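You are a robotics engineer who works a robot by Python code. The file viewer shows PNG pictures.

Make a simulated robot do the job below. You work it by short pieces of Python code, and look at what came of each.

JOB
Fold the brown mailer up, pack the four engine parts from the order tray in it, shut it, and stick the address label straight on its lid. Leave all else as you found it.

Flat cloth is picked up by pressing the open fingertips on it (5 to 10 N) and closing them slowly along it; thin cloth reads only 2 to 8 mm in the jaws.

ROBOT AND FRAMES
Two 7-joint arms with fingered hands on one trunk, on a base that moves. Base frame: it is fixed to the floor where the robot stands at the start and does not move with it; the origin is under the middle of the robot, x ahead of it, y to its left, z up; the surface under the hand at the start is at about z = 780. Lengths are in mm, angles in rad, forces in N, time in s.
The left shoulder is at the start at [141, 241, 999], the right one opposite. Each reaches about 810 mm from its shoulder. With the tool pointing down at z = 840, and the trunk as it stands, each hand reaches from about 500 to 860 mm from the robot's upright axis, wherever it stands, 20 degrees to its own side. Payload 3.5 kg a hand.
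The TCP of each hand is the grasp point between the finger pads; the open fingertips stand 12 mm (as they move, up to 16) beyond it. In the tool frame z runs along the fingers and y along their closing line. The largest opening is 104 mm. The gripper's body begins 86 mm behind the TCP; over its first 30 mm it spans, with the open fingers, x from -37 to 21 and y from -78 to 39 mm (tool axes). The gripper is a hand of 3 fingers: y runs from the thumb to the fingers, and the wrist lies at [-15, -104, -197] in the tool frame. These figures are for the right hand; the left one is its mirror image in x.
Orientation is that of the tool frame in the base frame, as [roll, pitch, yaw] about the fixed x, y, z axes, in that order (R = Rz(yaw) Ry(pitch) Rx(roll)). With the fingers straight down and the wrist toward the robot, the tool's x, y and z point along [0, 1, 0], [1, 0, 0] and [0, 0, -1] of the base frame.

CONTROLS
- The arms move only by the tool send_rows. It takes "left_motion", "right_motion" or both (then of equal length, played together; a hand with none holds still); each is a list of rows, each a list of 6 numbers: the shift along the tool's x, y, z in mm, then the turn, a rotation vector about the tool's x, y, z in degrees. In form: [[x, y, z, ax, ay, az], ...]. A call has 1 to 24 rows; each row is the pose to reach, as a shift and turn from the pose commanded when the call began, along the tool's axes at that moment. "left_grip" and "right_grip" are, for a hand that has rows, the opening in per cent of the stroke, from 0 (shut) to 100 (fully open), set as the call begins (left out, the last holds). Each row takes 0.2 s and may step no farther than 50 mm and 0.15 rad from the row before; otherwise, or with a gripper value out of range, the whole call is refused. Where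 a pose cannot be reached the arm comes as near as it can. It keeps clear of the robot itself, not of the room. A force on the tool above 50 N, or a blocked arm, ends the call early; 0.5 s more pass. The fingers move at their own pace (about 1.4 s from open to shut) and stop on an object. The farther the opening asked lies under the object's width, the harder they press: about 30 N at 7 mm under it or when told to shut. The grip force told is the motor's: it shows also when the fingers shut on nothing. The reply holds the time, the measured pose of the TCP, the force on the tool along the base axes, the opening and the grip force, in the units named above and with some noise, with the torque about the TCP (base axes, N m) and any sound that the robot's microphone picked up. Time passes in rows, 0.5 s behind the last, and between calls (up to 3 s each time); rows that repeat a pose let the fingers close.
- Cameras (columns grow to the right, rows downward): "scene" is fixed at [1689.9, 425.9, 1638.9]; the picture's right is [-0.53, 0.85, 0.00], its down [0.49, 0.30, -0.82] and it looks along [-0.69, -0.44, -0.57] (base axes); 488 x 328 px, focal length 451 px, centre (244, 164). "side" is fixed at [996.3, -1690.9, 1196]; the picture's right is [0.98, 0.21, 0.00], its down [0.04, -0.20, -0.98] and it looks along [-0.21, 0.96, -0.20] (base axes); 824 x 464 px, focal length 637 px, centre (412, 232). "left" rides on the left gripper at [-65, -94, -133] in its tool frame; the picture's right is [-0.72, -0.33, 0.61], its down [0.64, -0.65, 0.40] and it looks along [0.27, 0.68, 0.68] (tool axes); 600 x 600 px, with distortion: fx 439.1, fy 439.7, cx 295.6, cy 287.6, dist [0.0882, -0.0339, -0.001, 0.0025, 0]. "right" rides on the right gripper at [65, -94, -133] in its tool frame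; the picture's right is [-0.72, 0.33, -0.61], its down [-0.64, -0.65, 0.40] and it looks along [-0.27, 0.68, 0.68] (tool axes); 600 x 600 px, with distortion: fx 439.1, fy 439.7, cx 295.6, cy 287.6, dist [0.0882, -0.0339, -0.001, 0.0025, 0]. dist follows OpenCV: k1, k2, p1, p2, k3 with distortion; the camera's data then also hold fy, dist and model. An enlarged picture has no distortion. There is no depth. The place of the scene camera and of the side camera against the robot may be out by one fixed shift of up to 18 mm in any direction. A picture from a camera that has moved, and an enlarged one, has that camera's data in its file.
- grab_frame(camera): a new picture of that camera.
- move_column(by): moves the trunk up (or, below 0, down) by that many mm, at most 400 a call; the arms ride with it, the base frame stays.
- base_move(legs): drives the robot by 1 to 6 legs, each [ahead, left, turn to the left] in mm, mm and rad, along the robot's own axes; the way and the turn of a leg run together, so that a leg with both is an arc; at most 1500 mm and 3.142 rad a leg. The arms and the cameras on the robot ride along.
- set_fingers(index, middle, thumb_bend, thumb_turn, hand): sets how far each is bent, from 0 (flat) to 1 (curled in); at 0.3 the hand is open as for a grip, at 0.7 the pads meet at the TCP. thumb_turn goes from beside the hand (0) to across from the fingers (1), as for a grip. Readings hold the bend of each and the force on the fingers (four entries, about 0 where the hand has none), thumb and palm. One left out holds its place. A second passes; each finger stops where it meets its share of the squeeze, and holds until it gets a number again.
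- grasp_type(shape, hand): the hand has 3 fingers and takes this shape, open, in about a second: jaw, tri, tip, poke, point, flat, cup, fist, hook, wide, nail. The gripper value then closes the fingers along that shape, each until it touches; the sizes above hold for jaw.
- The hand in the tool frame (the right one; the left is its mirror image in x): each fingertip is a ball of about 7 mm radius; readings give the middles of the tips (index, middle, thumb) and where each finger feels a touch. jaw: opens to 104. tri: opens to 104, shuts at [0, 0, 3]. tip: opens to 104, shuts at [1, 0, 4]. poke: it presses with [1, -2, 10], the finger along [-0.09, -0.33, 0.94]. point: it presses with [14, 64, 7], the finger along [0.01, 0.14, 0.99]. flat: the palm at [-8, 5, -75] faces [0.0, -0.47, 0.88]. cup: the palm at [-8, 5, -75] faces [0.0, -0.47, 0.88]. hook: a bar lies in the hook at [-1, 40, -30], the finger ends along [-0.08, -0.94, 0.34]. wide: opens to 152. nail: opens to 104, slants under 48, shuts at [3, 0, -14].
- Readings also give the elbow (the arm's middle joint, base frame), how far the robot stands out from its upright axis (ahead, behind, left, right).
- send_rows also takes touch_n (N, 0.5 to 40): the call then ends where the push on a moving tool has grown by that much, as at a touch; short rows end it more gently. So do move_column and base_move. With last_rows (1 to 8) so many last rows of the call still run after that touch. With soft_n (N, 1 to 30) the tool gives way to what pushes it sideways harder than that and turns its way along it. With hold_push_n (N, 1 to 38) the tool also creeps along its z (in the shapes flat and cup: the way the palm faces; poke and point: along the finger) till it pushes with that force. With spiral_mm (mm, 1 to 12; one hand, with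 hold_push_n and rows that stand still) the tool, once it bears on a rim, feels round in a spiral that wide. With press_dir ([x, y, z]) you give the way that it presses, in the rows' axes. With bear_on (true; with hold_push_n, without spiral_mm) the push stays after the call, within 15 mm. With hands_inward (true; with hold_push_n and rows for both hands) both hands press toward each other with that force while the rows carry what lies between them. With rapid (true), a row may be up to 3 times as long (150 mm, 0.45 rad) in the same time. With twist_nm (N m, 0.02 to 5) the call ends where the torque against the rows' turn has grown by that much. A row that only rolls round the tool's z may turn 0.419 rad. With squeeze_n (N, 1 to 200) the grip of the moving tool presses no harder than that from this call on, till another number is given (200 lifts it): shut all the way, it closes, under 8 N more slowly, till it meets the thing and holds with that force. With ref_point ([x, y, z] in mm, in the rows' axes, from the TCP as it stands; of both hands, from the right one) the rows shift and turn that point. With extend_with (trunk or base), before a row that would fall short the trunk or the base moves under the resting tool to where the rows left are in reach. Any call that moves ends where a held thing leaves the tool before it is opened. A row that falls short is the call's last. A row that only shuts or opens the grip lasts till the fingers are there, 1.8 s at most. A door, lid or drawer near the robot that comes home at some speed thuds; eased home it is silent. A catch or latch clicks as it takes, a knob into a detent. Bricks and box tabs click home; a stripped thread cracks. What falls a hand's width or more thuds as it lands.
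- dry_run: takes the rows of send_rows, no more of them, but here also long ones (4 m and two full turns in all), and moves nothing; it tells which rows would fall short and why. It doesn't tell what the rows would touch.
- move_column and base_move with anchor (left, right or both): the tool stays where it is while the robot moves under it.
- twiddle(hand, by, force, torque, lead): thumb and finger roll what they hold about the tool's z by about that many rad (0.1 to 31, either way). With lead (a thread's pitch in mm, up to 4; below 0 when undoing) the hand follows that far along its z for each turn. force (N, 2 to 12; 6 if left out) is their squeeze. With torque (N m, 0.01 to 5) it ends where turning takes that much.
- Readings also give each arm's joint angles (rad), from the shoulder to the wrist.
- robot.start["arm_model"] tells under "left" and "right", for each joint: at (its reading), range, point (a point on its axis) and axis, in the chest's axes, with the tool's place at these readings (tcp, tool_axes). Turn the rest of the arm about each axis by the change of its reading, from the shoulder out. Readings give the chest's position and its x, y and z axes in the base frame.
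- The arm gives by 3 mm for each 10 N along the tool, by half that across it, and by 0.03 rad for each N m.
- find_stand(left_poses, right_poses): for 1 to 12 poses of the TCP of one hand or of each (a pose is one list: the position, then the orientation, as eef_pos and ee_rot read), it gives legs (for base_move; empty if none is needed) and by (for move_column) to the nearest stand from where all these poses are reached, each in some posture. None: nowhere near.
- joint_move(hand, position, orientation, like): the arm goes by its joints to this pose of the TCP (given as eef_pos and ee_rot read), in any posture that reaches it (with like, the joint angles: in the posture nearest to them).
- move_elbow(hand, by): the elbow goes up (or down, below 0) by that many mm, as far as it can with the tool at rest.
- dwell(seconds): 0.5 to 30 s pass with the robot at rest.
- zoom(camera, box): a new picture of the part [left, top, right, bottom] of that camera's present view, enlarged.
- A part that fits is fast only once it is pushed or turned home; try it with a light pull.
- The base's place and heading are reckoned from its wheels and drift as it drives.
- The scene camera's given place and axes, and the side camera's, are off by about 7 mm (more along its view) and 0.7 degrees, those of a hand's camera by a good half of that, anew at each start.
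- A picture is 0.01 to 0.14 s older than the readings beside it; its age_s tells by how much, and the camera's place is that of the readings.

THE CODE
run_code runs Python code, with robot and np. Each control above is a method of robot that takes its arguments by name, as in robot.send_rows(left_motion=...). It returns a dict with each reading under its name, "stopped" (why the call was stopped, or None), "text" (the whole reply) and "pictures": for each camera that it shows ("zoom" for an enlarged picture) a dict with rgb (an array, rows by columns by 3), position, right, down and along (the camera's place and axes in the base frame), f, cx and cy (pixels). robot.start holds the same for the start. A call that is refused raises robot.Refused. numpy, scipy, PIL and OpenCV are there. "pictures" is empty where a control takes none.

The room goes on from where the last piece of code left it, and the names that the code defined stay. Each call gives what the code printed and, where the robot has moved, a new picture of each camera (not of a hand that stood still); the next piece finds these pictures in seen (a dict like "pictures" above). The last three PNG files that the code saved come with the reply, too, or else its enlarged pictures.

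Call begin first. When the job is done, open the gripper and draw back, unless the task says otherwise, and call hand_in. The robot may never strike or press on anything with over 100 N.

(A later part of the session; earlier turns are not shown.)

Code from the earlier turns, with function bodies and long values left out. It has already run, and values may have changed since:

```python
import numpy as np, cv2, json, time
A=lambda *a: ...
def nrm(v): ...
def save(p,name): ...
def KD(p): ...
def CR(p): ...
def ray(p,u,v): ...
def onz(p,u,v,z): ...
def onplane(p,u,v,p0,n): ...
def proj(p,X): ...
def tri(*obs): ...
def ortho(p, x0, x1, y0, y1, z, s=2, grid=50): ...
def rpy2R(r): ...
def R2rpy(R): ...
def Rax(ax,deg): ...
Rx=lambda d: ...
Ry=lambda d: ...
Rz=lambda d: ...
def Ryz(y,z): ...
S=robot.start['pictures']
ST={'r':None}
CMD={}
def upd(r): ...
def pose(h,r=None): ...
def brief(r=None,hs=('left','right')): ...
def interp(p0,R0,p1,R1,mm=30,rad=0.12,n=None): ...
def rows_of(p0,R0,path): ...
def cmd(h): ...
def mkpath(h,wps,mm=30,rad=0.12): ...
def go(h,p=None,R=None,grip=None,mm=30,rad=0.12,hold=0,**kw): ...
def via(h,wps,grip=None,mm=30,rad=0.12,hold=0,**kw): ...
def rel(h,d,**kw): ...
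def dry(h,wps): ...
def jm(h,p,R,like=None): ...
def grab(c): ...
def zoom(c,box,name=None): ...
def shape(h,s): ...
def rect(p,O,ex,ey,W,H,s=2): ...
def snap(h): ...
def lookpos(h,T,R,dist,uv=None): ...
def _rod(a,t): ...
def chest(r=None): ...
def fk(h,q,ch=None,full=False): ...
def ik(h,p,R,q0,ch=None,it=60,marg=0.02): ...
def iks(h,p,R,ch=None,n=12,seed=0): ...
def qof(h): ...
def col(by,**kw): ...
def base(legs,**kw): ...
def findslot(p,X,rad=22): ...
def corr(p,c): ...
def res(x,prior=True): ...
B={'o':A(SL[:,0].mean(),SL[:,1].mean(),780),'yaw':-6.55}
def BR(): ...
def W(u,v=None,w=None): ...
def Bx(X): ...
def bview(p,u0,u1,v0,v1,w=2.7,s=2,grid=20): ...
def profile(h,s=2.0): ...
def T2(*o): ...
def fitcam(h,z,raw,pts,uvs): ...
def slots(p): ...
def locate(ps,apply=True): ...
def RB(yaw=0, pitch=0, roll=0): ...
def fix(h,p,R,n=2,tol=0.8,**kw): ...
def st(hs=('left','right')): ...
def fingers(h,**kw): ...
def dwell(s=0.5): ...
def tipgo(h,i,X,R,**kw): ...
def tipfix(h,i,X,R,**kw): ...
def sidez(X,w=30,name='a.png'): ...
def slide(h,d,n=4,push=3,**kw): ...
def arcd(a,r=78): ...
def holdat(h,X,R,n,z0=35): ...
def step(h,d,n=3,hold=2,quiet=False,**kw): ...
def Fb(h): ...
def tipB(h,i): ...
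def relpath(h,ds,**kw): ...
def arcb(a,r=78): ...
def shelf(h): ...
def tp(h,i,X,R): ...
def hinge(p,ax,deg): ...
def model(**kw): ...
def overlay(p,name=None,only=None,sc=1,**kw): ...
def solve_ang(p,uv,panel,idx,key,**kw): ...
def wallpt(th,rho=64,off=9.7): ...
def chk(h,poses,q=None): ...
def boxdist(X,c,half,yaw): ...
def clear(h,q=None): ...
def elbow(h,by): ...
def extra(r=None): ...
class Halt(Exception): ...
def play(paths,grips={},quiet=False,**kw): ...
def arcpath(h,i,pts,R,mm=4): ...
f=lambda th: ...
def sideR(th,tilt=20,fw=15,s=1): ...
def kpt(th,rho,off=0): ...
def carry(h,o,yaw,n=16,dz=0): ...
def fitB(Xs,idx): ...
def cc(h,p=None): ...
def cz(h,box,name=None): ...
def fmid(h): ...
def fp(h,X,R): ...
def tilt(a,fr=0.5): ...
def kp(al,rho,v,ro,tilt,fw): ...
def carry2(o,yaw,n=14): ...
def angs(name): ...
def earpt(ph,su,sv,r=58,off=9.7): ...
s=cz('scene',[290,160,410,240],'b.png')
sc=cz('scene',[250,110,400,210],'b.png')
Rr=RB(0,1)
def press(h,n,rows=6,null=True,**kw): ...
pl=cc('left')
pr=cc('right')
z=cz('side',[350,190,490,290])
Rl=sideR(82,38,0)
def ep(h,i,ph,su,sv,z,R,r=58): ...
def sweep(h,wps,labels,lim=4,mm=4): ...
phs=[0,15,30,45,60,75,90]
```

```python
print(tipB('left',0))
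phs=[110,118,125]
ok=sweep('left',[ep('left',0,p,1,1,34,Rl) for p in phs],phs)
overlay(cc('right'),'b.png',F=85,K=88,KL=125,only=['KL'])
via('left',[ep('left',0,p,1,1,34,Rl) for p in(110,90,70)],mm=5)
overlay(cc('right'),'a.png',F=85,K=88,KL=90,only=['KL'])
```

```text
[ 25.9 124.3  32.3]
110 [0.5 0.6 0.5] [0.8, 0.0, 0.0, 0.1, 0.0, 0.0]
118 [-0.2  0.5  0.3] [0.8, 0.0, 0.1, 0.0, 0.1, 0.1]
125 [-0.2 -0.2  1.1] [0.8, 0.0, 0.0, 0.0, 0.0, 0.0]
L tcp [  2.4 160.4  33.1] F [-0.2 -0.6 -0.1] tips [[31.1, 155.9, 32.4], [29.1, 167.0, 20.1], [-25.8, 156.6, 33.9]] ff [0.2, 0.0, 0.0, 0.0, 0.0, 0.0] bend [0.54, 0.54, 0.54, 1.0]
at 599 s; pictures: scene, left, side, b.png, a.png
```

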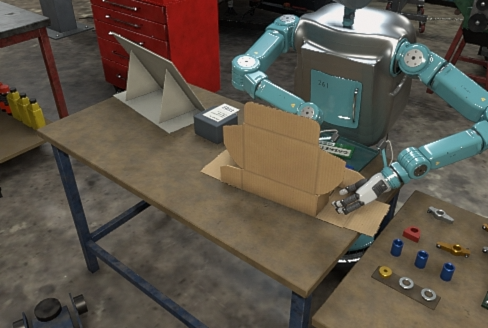

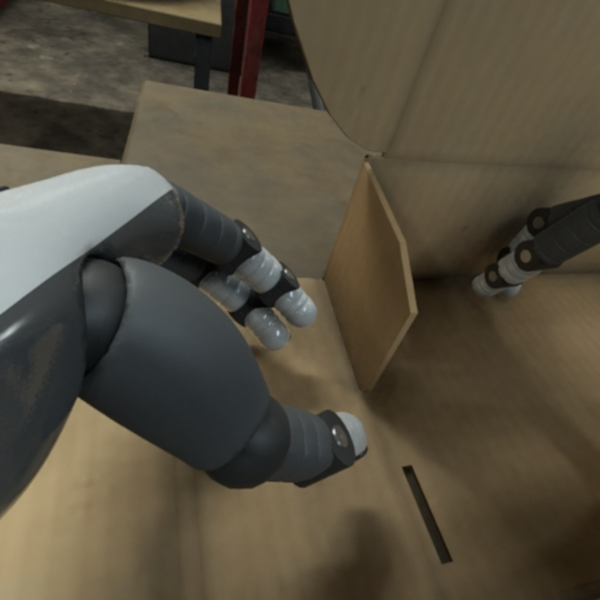

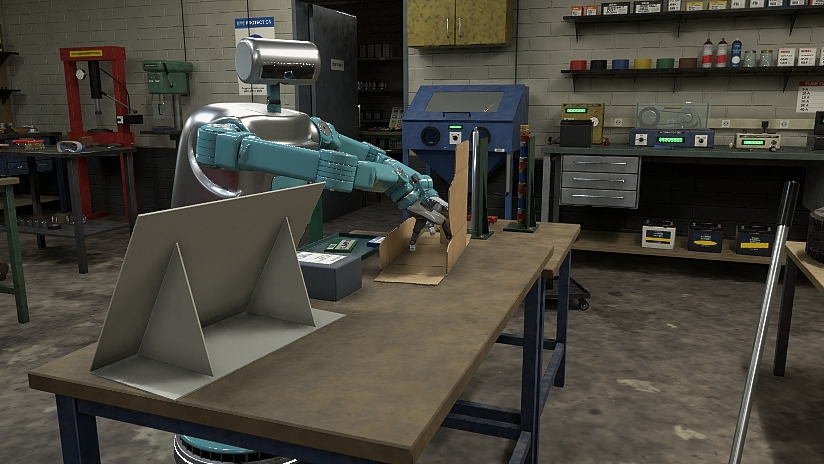

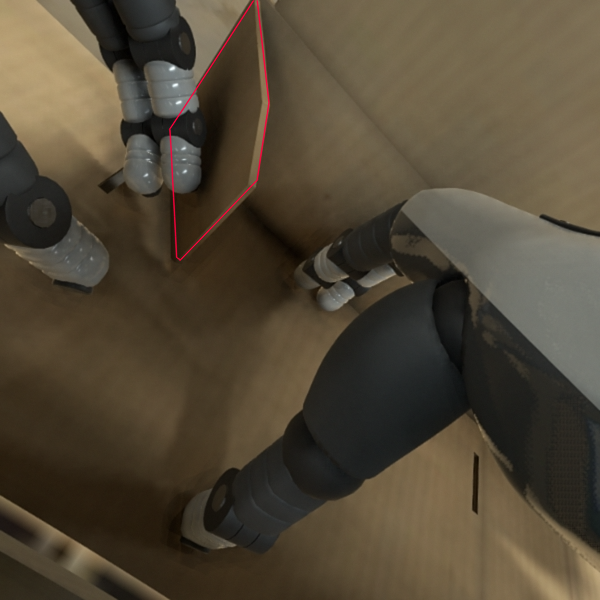

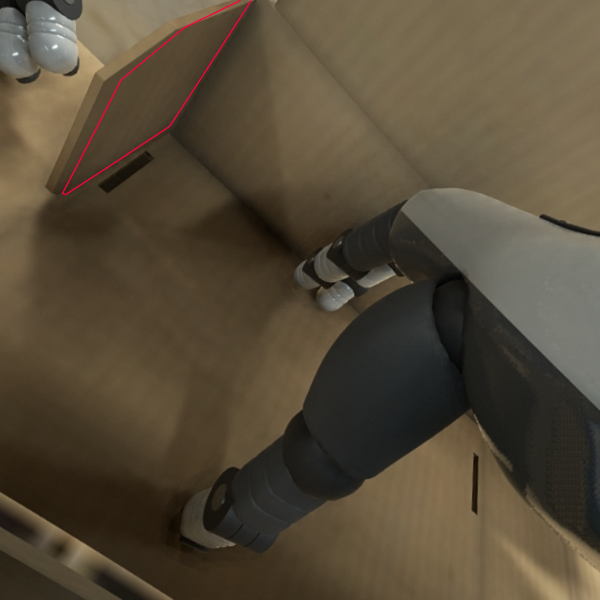

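```python
via('left',[(W(10,215,70),None),(W(-20,250,150),RB(-50,15))],mm=15,rad=0.1)
shape('left','point'); dwell(1.5); print(ST['r']['left_fingertips'])
def earR(ph,s): return RB(-s*(40+35*ph/125),18)
R=earR(0,1)
via('left',[tp('left',0,W(-108,188,110),R),tp('left',0,W(-108,188,35),R)],mm=15,quiet=True); tipfix('left',0,W(-104,186,20),R); st(('left',))
phs=[0,15,30,45,60,75,90,105,116,126]
ok=sweep('left',[ep('left',0,p,-1,1,19,earR(p,1)) for p in phs],phs)
if ok: via('left',[ep('left',0,p,-1,1,19,earR(p,1)) for p in(110,90,70)],mm=5)
overlay(cc('left'),'a.png',F=86,K=88,KL=87,FL=90,only=['KL','FL','F'])
```

```text
L tcp [-21.7 249.5 149.9] F [ 0.2 -0.5  0. ] tips [[-7.8, 224.3, 153.5], [4.7, 235.2, 154.5], [-38.7, 270.2, 140.1]] ff [0.0, 0.0, 0.1, 0.1, 0.0, 0.0] bend [0.54, 0.54, 0.54, 1.0]
[[-13.2, 63.0, 0.3], [9.7, -6.8, -58.1], [-18.5, 29.9, -26.9]]
  | left hand out of reach, approached as far as the arm can: row 10 (row 10: joint 4 at its end (1 is at the shoulder); short by 11.0 mm and 0.017 rad)
L tcp [-133.9  238.2   94.7] F [-0.9 -0.6 -0.1] tips [[-97.1, 188.9, 113.6], [-145.8, 261.4, 147.9], [-130.7, 211.0, 129.5]] ff [0.0, 0.0, 0.0, 0.1, 0.0, 0.0] bend [0.28, 1.0, 0.98, 0.87]
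Traceback (most recent call last):
  File "code83", line 6, in <module>
    via('left',[tp('left',0,W(-108,188,110),R),tp('left',0,W(-108,188,35),R)],mm=15,quiet=True); tipfix('left',0,W(-104,186,20),R); st(('left',))
    ~~~^^^^^^^^^^^^^^^^^^^^^^^^^^^^^^^^^^^^^^^^^^^^^^^^^^^^^^^^^^^^^^^^^^^^^^^^^^^^^^^^^^^^^^^^
  File "code52", line 32, in play
    if e>14 and 'hold_push_n' not in kw and 'soft_n' not in kw: st(tuple(paths)); raise Halt('fell short %s %.1f'%(h,e))
                                                                                  ^^^^^^^^^^^^^^^^^^^^^^^^^^^^^^^^^^^^^^
Halt: fell short left 79.7
at 611 s; pictures: scene, left, side
```

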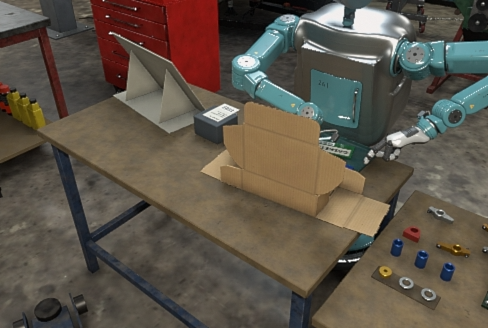

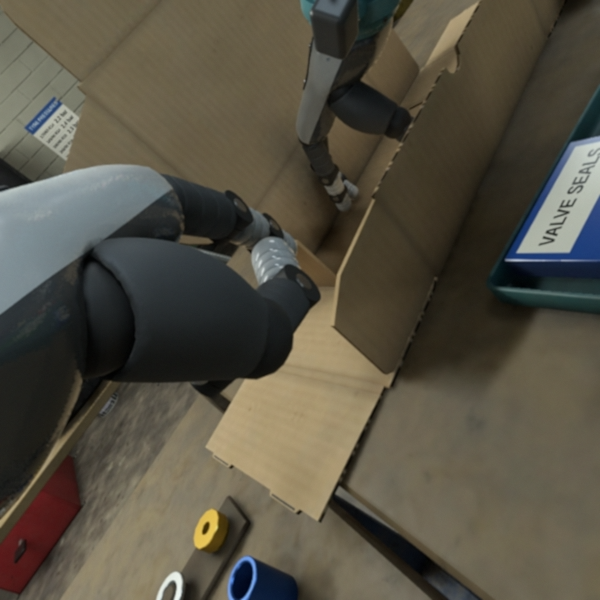

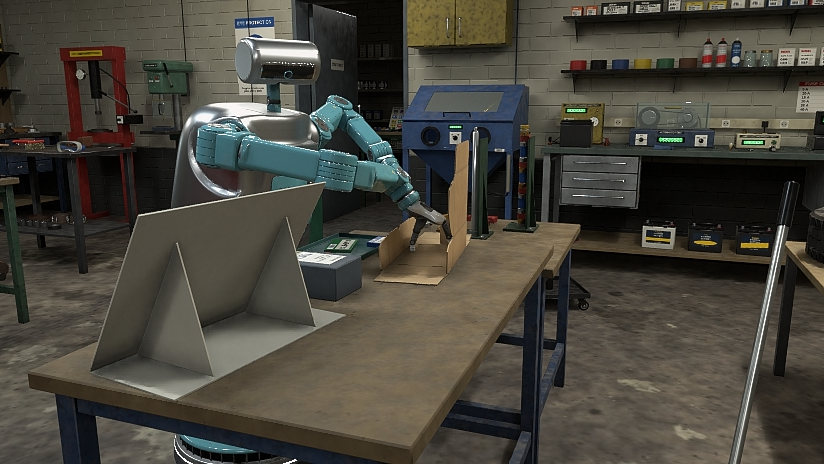

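```python
def earR(ph,s): return RB(-s*(62+15*ph/125),14)
R=earR(0,1)
phs=[0,15,30,45,60,75,90,105,116,126]
wps=[tp('left',0,W(-104,190,100),R),tp('left',0,W(-104,188,35),R)]
chk('left',wps+[ep('left',0,p,-1,1,19,earR(p,1)) for p in phs[::3]])
via('left',wps,mm=12,rad=0.08,quiet=True); tipfix('left',0,W(-104,186,20),R); st(('left',))
ok=sweep('left',[ep('left',0,p,-1,1,19,earR(p,1)) for p in phs],phs)
if ok: via('left',[ep('left',0,p,-1,1,19,earR(p,1)) for p in(110,90,70)],mm=5)
overlay(cc('left'),'a.png',F=86,K=88,KL=87,FL=90,only=['KL','FL','F'])
```

```text
err 0.0 0.0 q [-0.12, 2.4, -0.53, 2.23, 0.97, 0.61, 0.46] marg 0.17
  err 0.3 0.0 q [-0.31, 2.18, -0.4, 2.16, 0.98, 0.47, 0.31] marg 0.35
  err 0.0 0.0 q [-0.43, 2.15, -0.28, 2.11, 0.98, 0.44, 0.31] marg 0.4
  err 0.0 0.0 q [-0.63, 2.3, -0.1, 1.9, 0.9, 0.59, 0.49] marg 0.26
  err 0.2 0.0 q [-0.75, 2.43, 0.03, 1.78, 0.89, 0.64, 0.57] marg 0.13
  err 0.0 0.0 q [-0.79, 2.5, 0.1, 1.79, 0.9, 0.62, 0.58] marg 0.06
L tcp [-120.8  245.5    5.7] F [-0.1 -0.5 -0.1] tips [[-103.9, 185.2, 20.6], [-121.9, 268.2, 60.4], [-126.7, 216.9, 39.0]] ff [0.0, 0.0, 0.1, 0.0, 0.0, 0.0] bend [0.29, 1.0, 0.98, 0.87]
0 [-0.6 -0.   0.3] [0.0, 0.0, 0.0, 0.0, 0.1, 0.1]
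15 [-1.1  0.4 -0.9] [0.7, 0.0, 0.0, 0.0, 0.0, 0.1]
30 [-0.6  0.6 -0.1] [1.1, 0.0, 0.0, 0.0, 0.0, 0.1]
45 [-0.6  1.5 -0.6] [0.7, 0.0, 0.1, 0.1, 0.1, 0.0]
60 [-1.2  0.6  0.1] [0.9, 0.0, 0.0, 0.0, 0.0, 0.0]
75 [ 0.3  0.4 -0.2] [0.7, 0.0, 0.1, 0.0, 0.1, 0.0]
90 [ 0.5  1.2 -0.1] [0.7, 0.0, 0.1, 0.1, 0.1, 0.0]
105 [-0.5 -0.3 -0.2] [0.6, 0.0, 0.0, 0.0, 0.1, 0.1]
116 [0.8 0.6 0.1] [0.8, 0.0, 0.1, 0.0, 0.0, 0.0]
126 [0.2 1.1 0.2] [0.7, 0.0, 0.0, 0.0, 0.0, 0.1]
L tcp [-38.  213.9   4.5] F [ 0.1 -0.6  0.9] tips [[-29.4, 152.0, 20.7], [-35.7, 236.9, 59.1], [-47.9, 186.7, 38.0]] ff [0.0, 0.0, 0.0, 0.0, 0.1, 0.0] bend [0.29, 1.0, 0.98, 0.87]
at 637 s; pictures: scene, left, side, a.png
```

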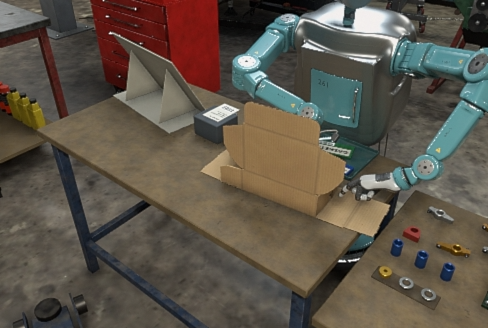

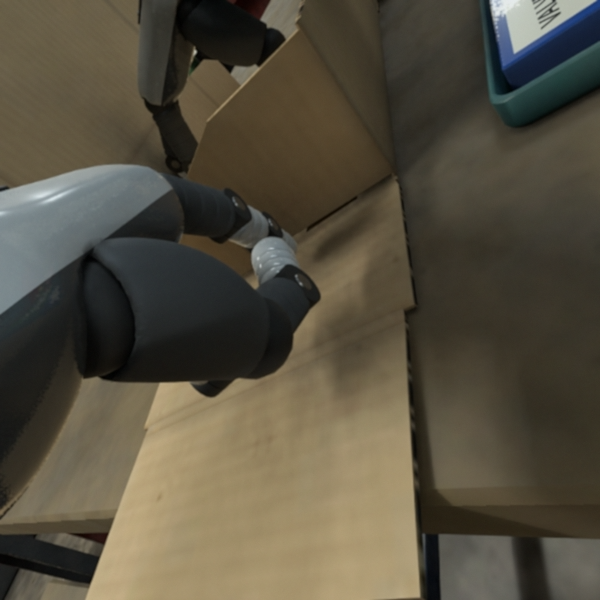

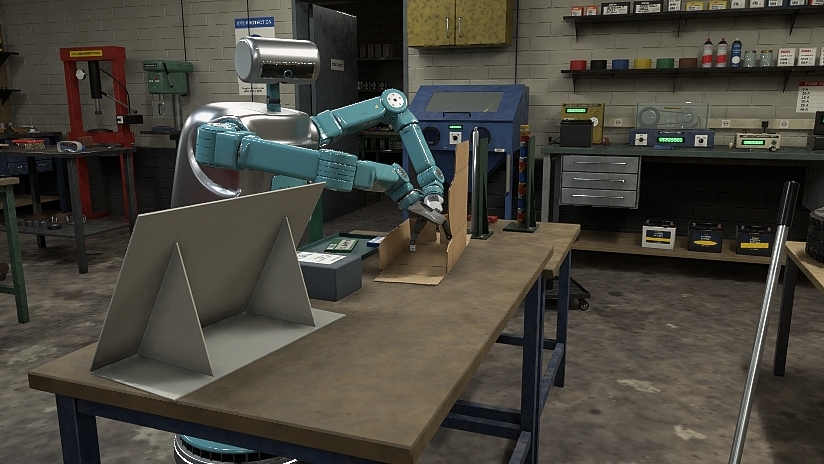

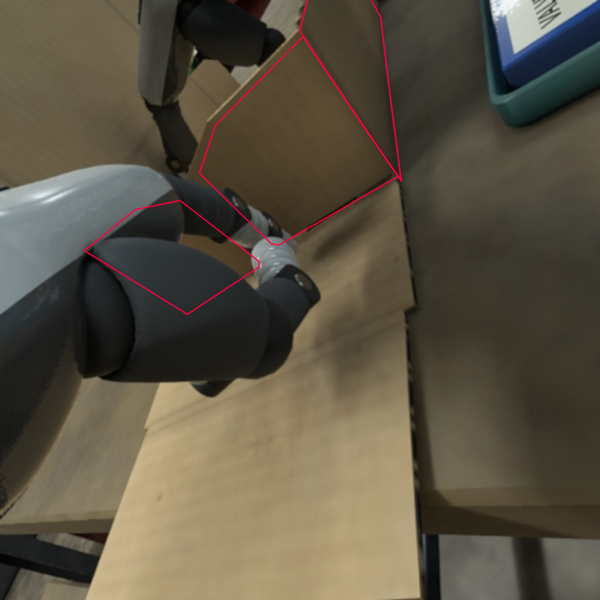

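```python
go('left',W(-20,260,170),RB(-55,10),quiet=True)
print(qof('left'),ST['r']['left_elbow'])
elbow('left',-150)
step('right',[-12,0,4],n=2,quiet=True); step('right',[0,0,110],n=6,quiet=True)
go('right',W(-60,-200,190),RB(25,10),quiet=True)
shape('left','jaw')
pl=cc('left');pr=cc('right');locate([pl,pr]); print(qof('left'),qof('right'))
overlay(pr,'a.png',F=88,K=88,KL=87,FL=90,sc=1.5)
```

```text
[-0.1  2.4 -0.2  1.9  0.4  0.6  1.4] [382.7, 403.1, 1293.2]
left [352.3, 495.9, 1144.8] [-0.1, 1.78, 0.32, 1.94, -0.93, 0.75, 2.49] {'table': 245, 'tray': 244, 'disp': 551, 'board': 747}
[(2, [44.5, -119.6]), (2, [43.4, -118.8])]
too few
[-0.2  1.8  0.4  1.9 -1.   0.8  2.5] [ 1.9  1.  -1.5  2.3  1.1 -1.1  0.9]
at 649 s; pictures: scene, right, left, side, a.png
```

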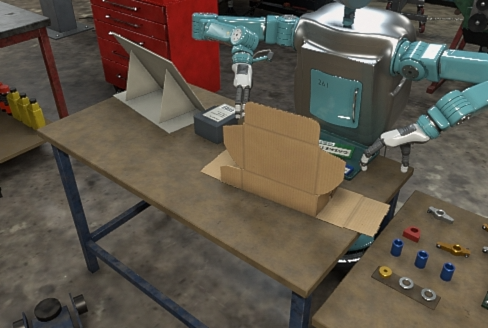

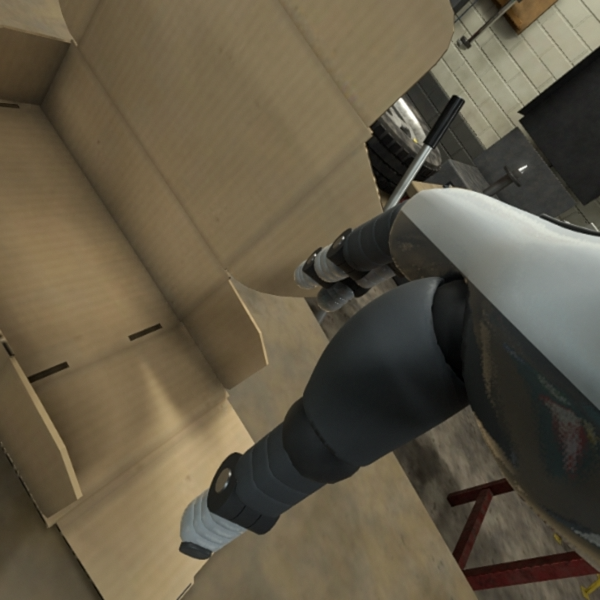

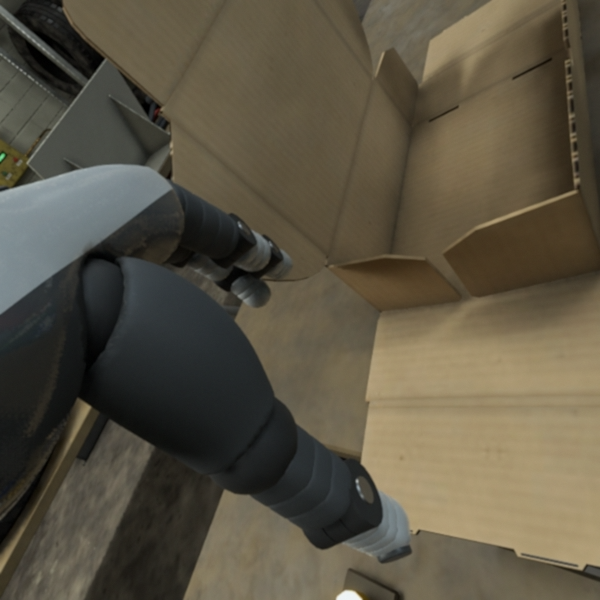

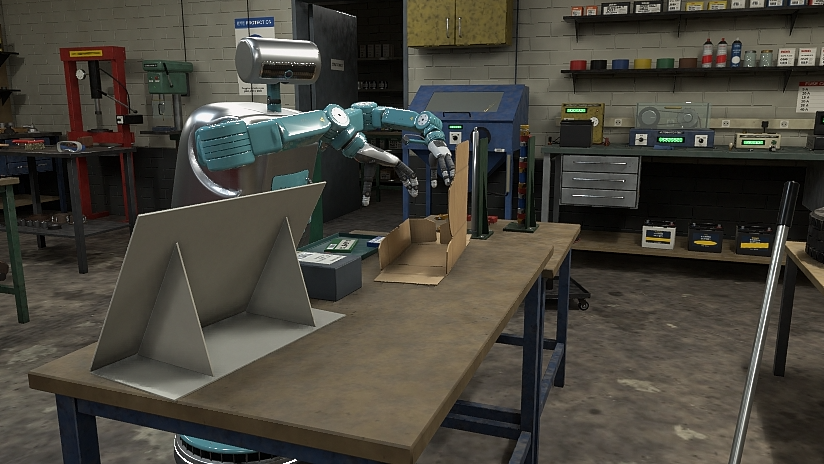

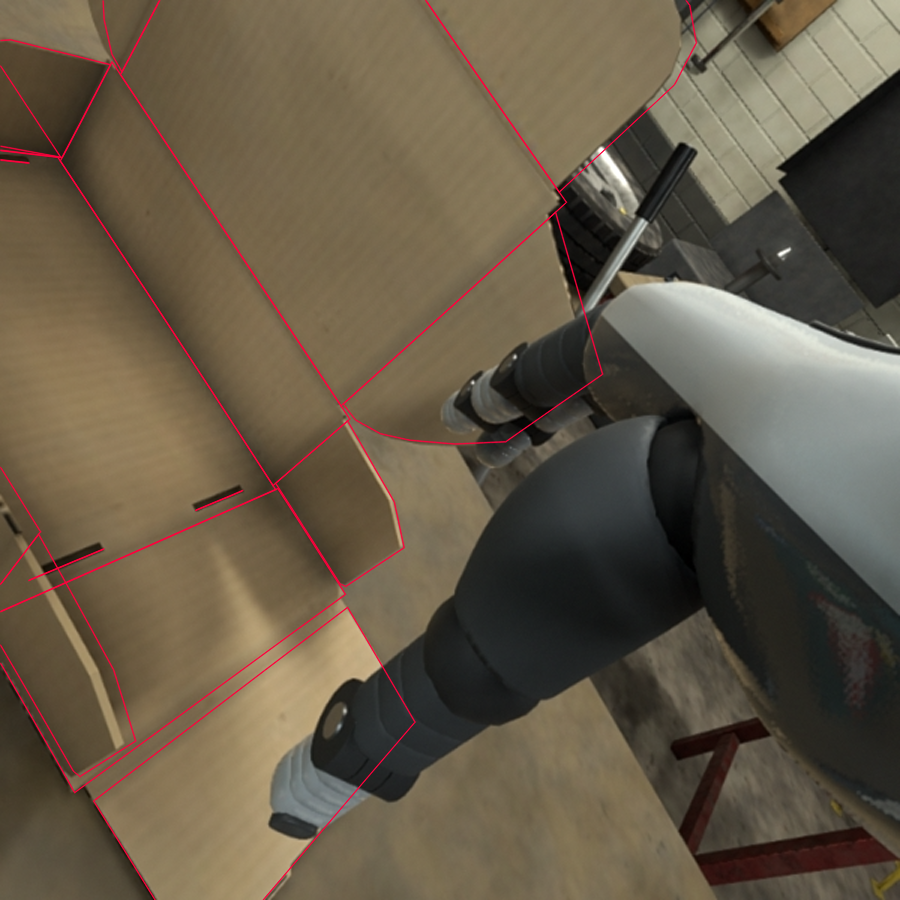

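```python
a=cc('left',S['left']); print('post',onz(a,160,522,710),onz(a,195,478,710))
go('left',A(520,330,1130),RB(-30,10),quiet=True)
q,e,_=ik('left',A(520,320,1130),RB(-20,10),A(1.7,1.2,-1.3,2.1,1.3,-1.3,0.6));print(np.round(q,2),e,qof('left'))
qs=[qof('left')+(q-qof('left'))*t for t in np.linspace(0,1,9)]
for qq in qs: print(fk('left',qq)[0],fk('left',qq,None,True)[2][3],clear('left',qq))
```

```text
post [737.5 670.  710. ] [762.9 568.3 710. ]
[ 2.1  1.8 -0.8  2.2  1.9 -1.6  0.4] 0.04646006918630247 [ 1.1  2.4 -0.5  2.1 -0.5  1.   2.7]
[ 519.3  328.6 1129.1] [ 139.5  440.6 1241.3] {'table': 302, 'tray': 248, 'disp': 553, 'board': 750}
[ 559.   286.5 1206.6] [ 140.7  457.5 1212.8] {'table': 302, 'tray': 248, 'disp': 553, 'board': 750}
[ 580.9  290.1 1291.2] [ 147.1  472.2 1185.6] {'table': 302, 'tray': 248, 'disp': 553, 'board': 750}
[ 594.7  330.5 1346.8] [ 158.4  484.6 1160.7] {'table': 302, 'tray': 248, 'disp': 553, 'board': 750}
[ 609.3  378.8 1353.1] [ 173.9  494.8 1139.2] {'table': 302, 'tray': 248, 'disp': 553, 'board': 750}
[ 622.4  403.5 1313.2] [ 192.8  502.6 1121.7] {'table': 302, 'tray': 248, 'disp': 553, 'board': 750}
[ 619.6  391.  1247.7] [ 214.2  508.2 1109. ] {'table': 302, 'tray': 248, 'disp': 553, 'board': 750}
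[ 586.   353.4 1180.8] [ 237.1  511.7 1101.5] {'table': 302, 'tray': 248, 'disp': 553, 'board': 750}
[ 520.  320. 1130.] [ 260.4  513.1 1099.4] {'table': 302, 'tray': 248, 'disp': 553, 'board': 750}
at 653 s; pictures: scene, left, side
```

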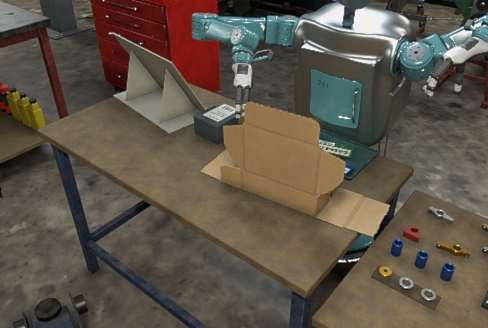

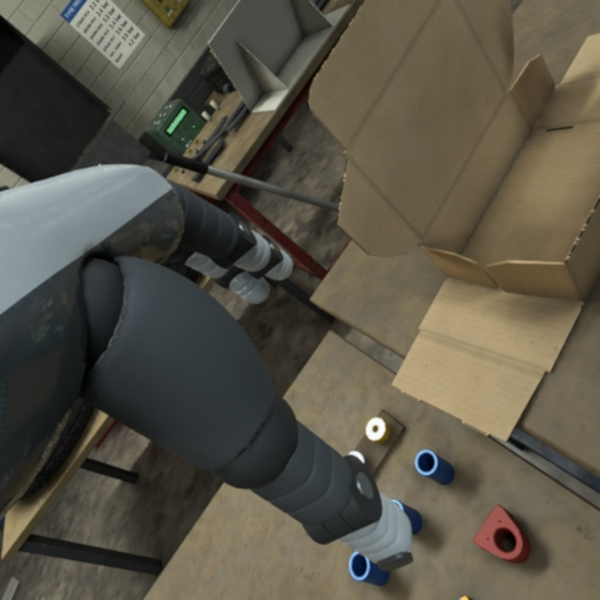

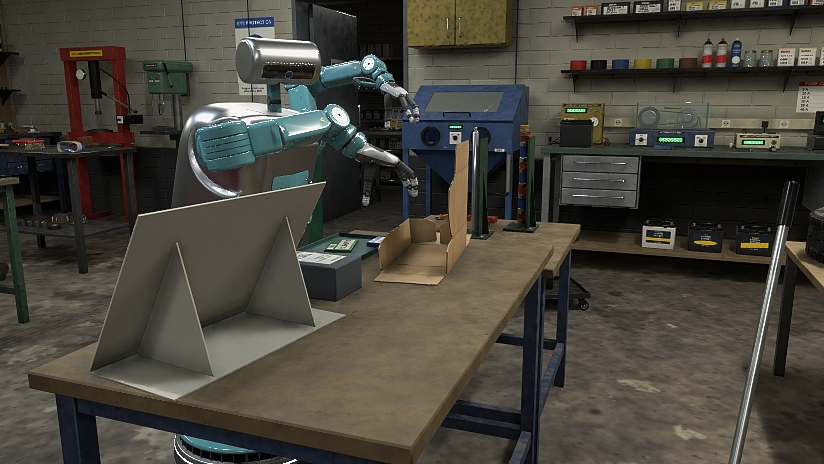

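```python
q,e,_=ik('left',A(560,300,1200),RB(-20,10),A(1.9,1.2,-1.2,1.9,1.5,-1.5,0.6));print(np.round(q,2),e)
try:
    jm('left',[560,300,1200],RB(-20,10),like=q)
except robot.Refused as ex_: print('refused',ex_)
print(qof('left'))
```

```text
[ 2.3  1.4 -0.9  2.   1.8 -1.8  0.5] 0.13215458688124154
L p [ 560.3  300.5 1199.2] y [0.92, -0.35, 0.18] z [0.16, -0.07, -0.98] F [-0.8, 0.1, -0.3] w 104.2 g 0.0 ff [0.0, 0.1, 0.0, 0.0, 0.1, 0.0]
[ 0.9  2.4 -0.1  2.   2.5 -1.  -0. ]
at 658 s; pictures: scene, left, side
```

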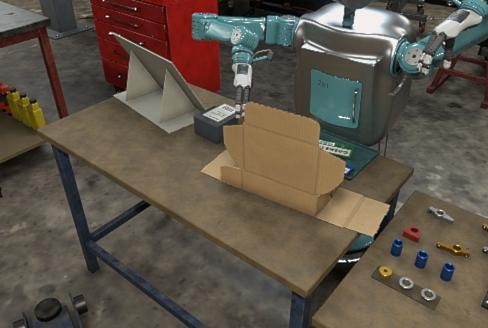

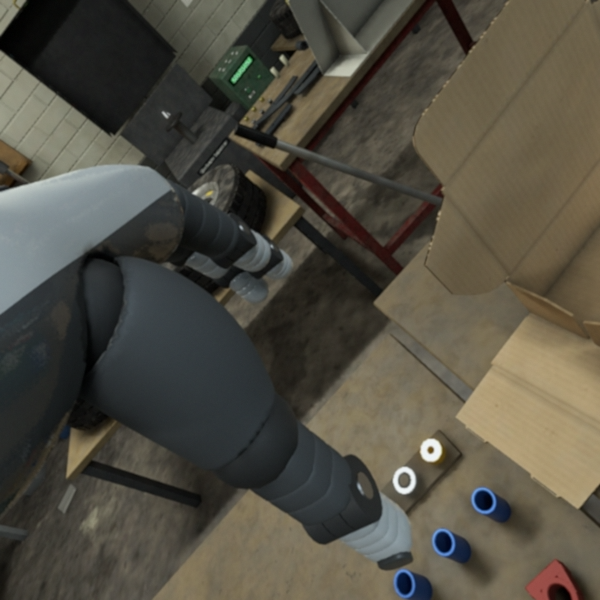

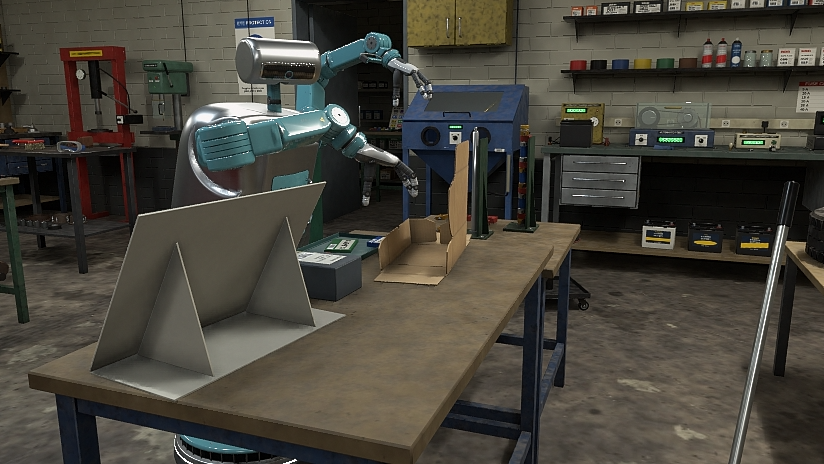

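```python
elbow('left',-200)
go('left',A(620,230,1060),RB(-10,5),quiet=True); print(qof('left'),ST['r']['left_elbow'])
Rl=RB(0,1)
wps=[(W(-10,-10,140),Rl),(W(0,-15,18),Rl)]
chk('left',wps)
```

```text
| left hand out of reach, approached as far as the arm can: row 1
left [330.5, 499.0, 1153.9] [-0.15, 1.71, 1.45, 1.98, 1.88, -1.69, 0.42] {'table': 304, 'tray': 250, 'disp': 554, 'board': 750}
[-0.4  1.8  1.2  2.3  1.5 -1.4  0.9] [366.4, 489.1, 1157.6]
  err 29.7 0.071 q [-1.13, 2.55, 1.43, 2.09, 1.03, -1.43, 1.66] marg 0.02
  err 57.6 0.117 q [-1.13, 2.55, 1.06, 2.08, 0.8, -1.12, 1.85] marg 0.02
at 662 s; pictures: scene, left, side
```

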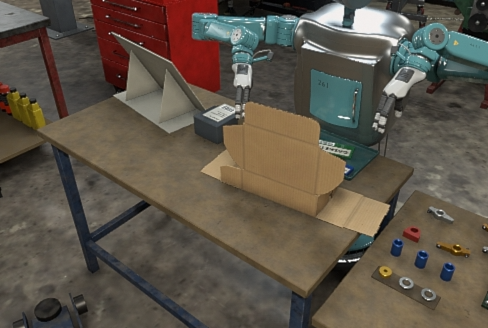

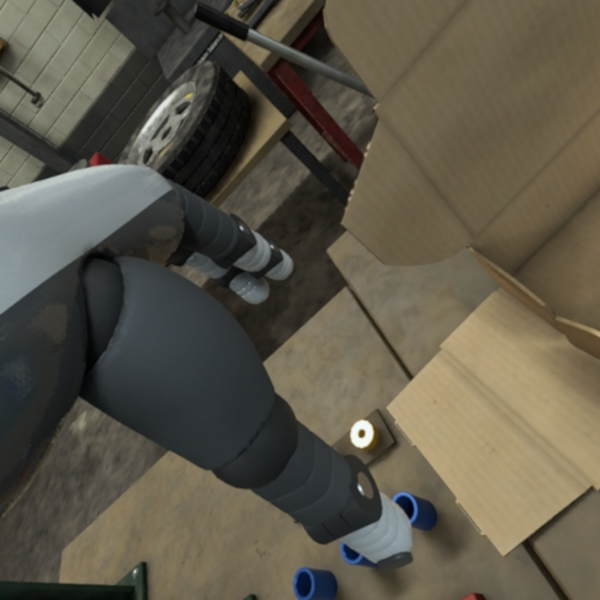

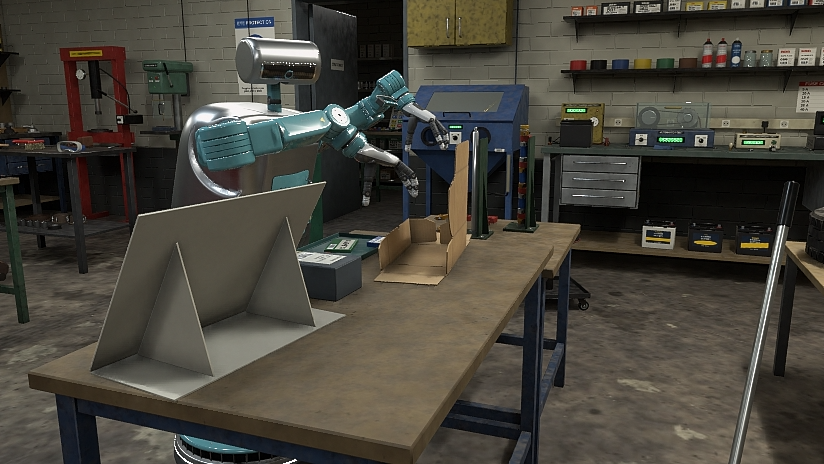

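```python
P,Rq=A(590,250,1130),RB(-10,5)
go('left',P,Rq,quiet=True)
q,e,_=ik('left',P,Rq,A(2.2,1.1,-1.3,2.1,1.5,-1.6,0.8));print(np.round(q,2),e,qof('left'))
pts=np.array([fk('left',qof('left')+(q-qof('left'))*t)[0] for t in np.linspace(0,1,9)]);print(pts)
if np.linalg.norm(pts-P,axis=1).max()<110 and pts[:,0].max()<690:
    jm('left',P,Rq,like=q); print(qof('left'))
```

```text
[ 2.3  1.4 -1.2  2.2  1.7 -1.7  0.8] 0.001998475148413476 [-0.2  1.8  1.3  2.2  1.7 -1.6  0.8]
[[ 590.   250.5 1130.1]
 [ 585.2  278.7 1130. ]
 [ 581.1  297.4 1125.6]
 [ 579.6  304.6 1119.2]
 [ 581.1  301.  1113.8]
 [ 584.4  289.1 1111.8]
 [ 587.8  273.3 1114.2]
 [ 589.8  258.6 1120.5]
 [ 590.   250.  1130. ]]
L p [ 589.7  250.6 1129.5] y [0.98, -0.19, 0.09] z [0.08, -0.02, -1.0] F [-1.1, -0.6, 0.9] w 104.2 g 0.1 ff [0.0, 0.0, 0.1, 0.1, 0.0, 0.1]
[-0.9  1.8  2.1  2.2  1.6 -1.7  0.8]
at 668 s; pictures: scene, left, side
```

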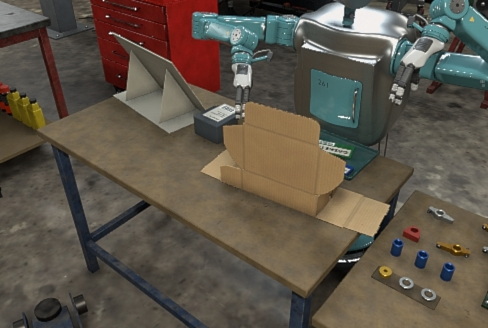

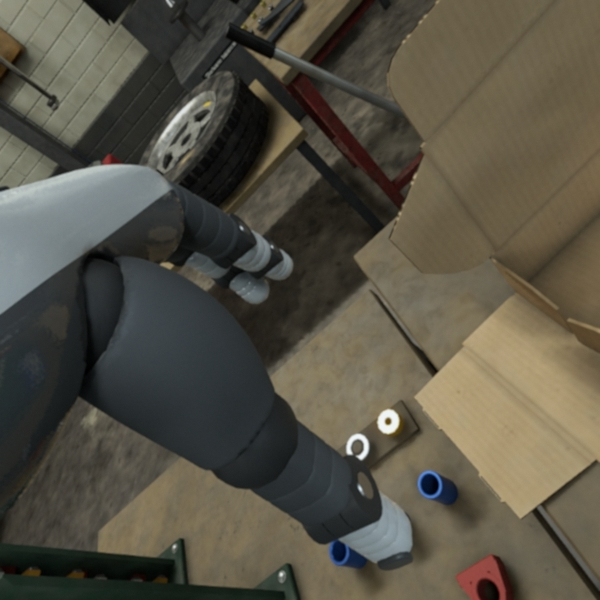

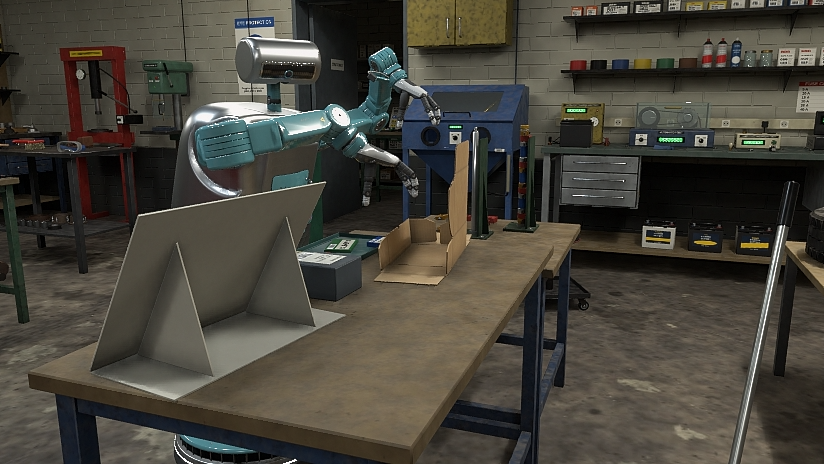

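```python
P,Rq=A(720,290,1190),RB(0,20)
q,e,_=ik('left',P,Rq,A(1.9,0.7,-0.9,1.6,1.2,-1.5,0.6));print(np.round(q,2),e,qof('left'))
pts=np.array([fk('left',qof('left')+(q-qof('left'))*t)[0] for t in np.linspace(0,1,9)]);print(pts)
try: r=jm('left',P,Rq,like=q); print(qof('left'))
except robot.Refused as ex_: print('refused',ex_)
```

```text
[ 1.9  1.1 -0.8  1.9  1.2 -1.7  0.6] 0.03113479792836266 [-0.9  1.8  2.1  2.2  1.6 -1.7  0.8]
[[ 590.2  250.1 1129.4]
 [ 598.5  297.9 1142.8]
 [ 603.1  342.8 1146.4]
 [ 610.3  375.1 1140.1]
 [ 625.6  388.  1129.4]
 [ 649.8  379.6 1123.7]
 [ 677.9  354.1 1130.7]
 [ 703.1  320.3 1153.2]
 [ 720.   290.  1190. ]]
L p [ 720.2  289.8 1188.4] y [0.94, -0.01, 0.35] z [0.35, -0.01, -0.94] F [0.9, -0.3, -0.1] w 104.2 g 0.1 ff [0.0, 0.1, 0.0, 0.1, 0.0, 0.0]
[-0.4  1.9  1.5  1.8  1.4 -1.4  0.7]
at 674 s; pictures: scene, left, side
```

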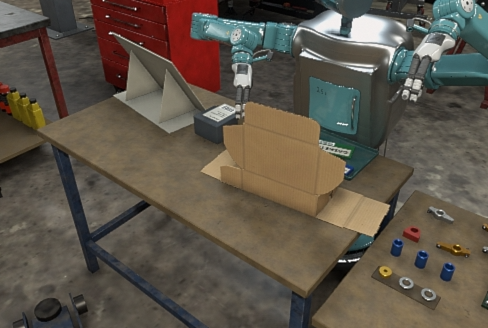

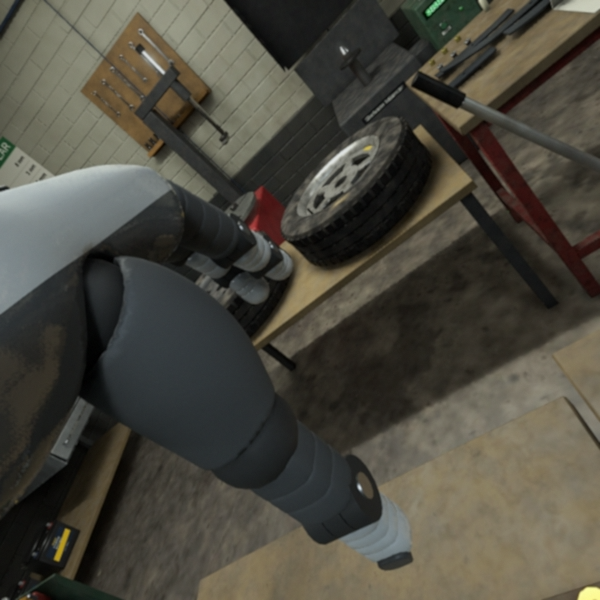

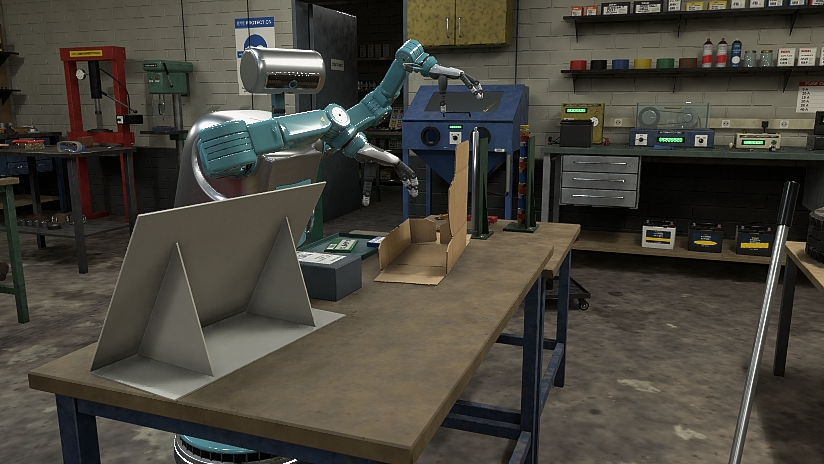

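```python
print(chest()[0],ST['r']['trunk travel left (down, up)']); print(ST['r']['text'][-600:])
col(1150-chest()[0][2]); st()
```

```text
[ 226.4  -27.4 1070.9] [-190.0, 564.0]
3, 0.01]
right_width: 103.8
right_finger_force: 0.1
right_shape: jaw
right_bend: [0.3, 0.3, 0.3, 0.97]
right_finger forces: [0.0, 0.1, 0.0, 0.1, 0.0, 0.1]
right_fingertips: [[6.5, 59.2, 2.7], [-11.4, 59.1, 3.7], [-0.1, -59.2, 2.5]]
right_joint angles: [2.054, 0.986, -1.504, 2.281, 1.222, -1.105, 0.88]
right_elbow: [370.0, -524.8, 1111.4]
trunk travel left (down, up): [-190.0, 564.0]
robot x, y, heading: [134.0, -14.8, -0.122]
stands out: [612.0, 240.0, 577.0, 539.0]
chest position: [226.4, -27.4, 1070.9]
chest axes: [[0.9585, -0.1182, -0.2595], [0.1224, 0.9925, 0.0], [0.2576, -0.0318, 0.9657]]
None [197.7, -23.9, 1150.2] [0.1752, -0.0216, 0.9843] [-245.0, 509.0] [613.0, 240.0, 560.0, 522.0]
L tcp [ 34.7 300.3 488. ] F [0.1 0.3 0.3] tips [[91.6, 294.7, 505.6], [91.8, 312.2, 504.6], [-20.1, 300.4, 465.6]] ff [0.0, 0.0, 0.0, 0.0, 0.1, 0.1] bend [0.3, 0.3, 0.3, 0.97]
R tcp [ -58.8 -200.2  269.9] F [-0.2 -0.  -0.3] tips [[-8.5, -169.2, 277.3], [-0.7, -185.3, 276.4], [-111.1, -225.1, 257.3]] ff [0.1, 0.0, 0.0, 0.1, 0.1, 0.1] bend [0.3, 0.3, 0.3, 0.97]
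at 675 s; pictures: scene, right, left, side
```

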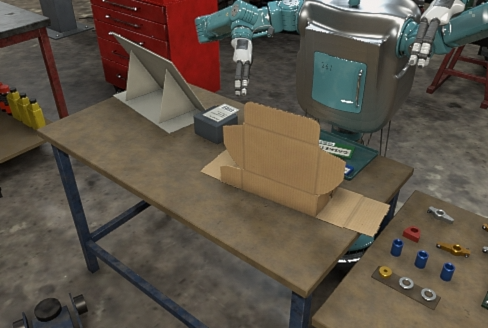

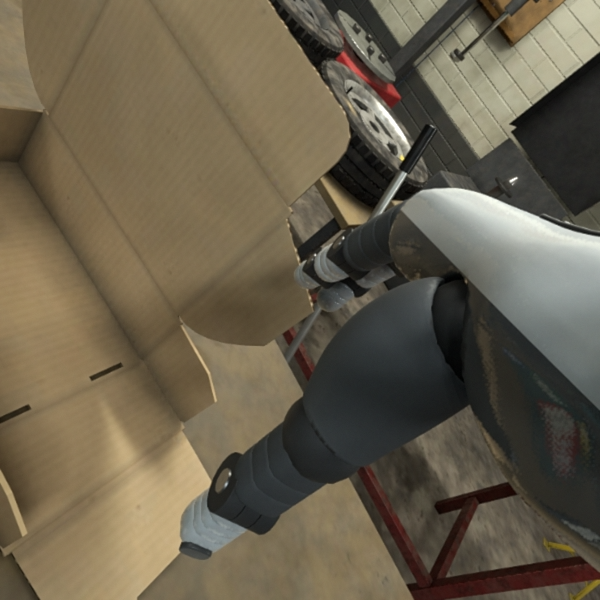

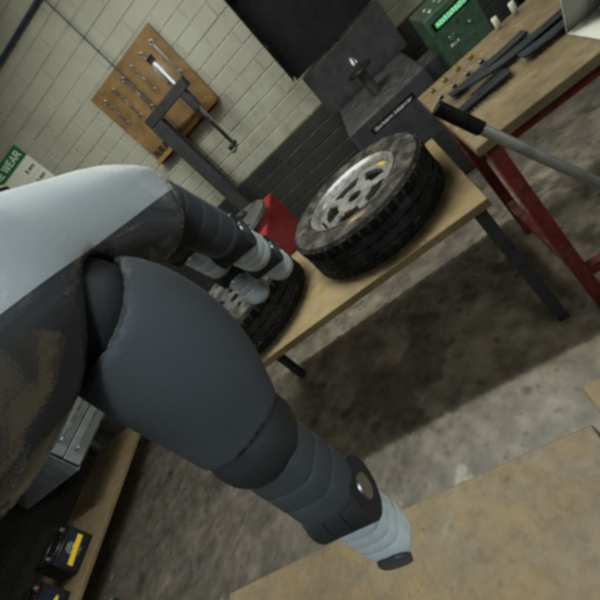

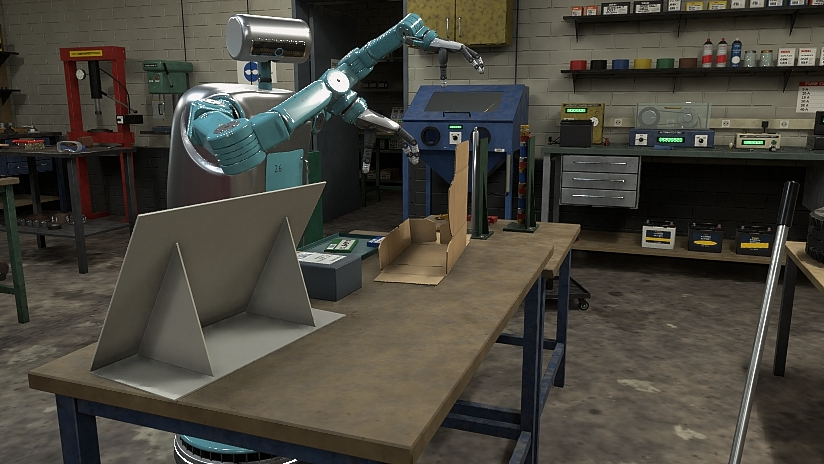

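```python
P,Rq=A(640,60,1215),RB(-20,20)
q,e,_=ik('left',P,Rq,A(1.9,0.4,-1.2,1.7,1.2,-1.6,1.0));print(np.round(q,2),e,qof('left'))
print(ik('left',P,Rq,qof('left')))
pts=np.array([fk('left',qof('left')+(q-qof('left'))*t)[0] for t in np.linspace(0,1,9)]);print(pts)
try: r=jm('left',P,Rq,like=q); print(qof('left'))
except robot.Refused as ex_: print('refused',ex_)
```

```text
[ 2.   0.8 -1.   2.1  1.2 -1.6  1. ] 0.01971525847035483 [-0.   2.1  0.7  1.7  1.6 -1.1  0.7]
(array([-0.1,  2.4,  0.9,  2.1,  1.6, -0.9,  1.2]), np.float64(0.0027531732929432463), np.float64(8.058658377500128e-06))
[[ 721.3  290.2 1267.7]
 [ 694.4  365.8 1252.1]
 [ 677.1  399.4 1217.7]
 [ 675.1  390.3 1181.6]
 [ 683.3  344.9 1159.2]
 [ 690.5  275.4 1157. ]
 [ 686.6  196.3 1171.7]
 [ 668.3  121.1 1194. ]
 [ 640.    60.  1215. ]]
L p [ 639.9   59.5 1213.4] y [0.88, -0.34, 0.34] z [0.32, -0.12, -0.94] F [0.0, 0.6, 0.1] w 104.2 g 0.0 ff [0.0, 0.0, 0.0, 0.0, 0.0, 0.0]
[ 2.   0.8 -1.   2.1  1.2 -1.6  1. ]
at 680 s; pictures: scene, left, side
```

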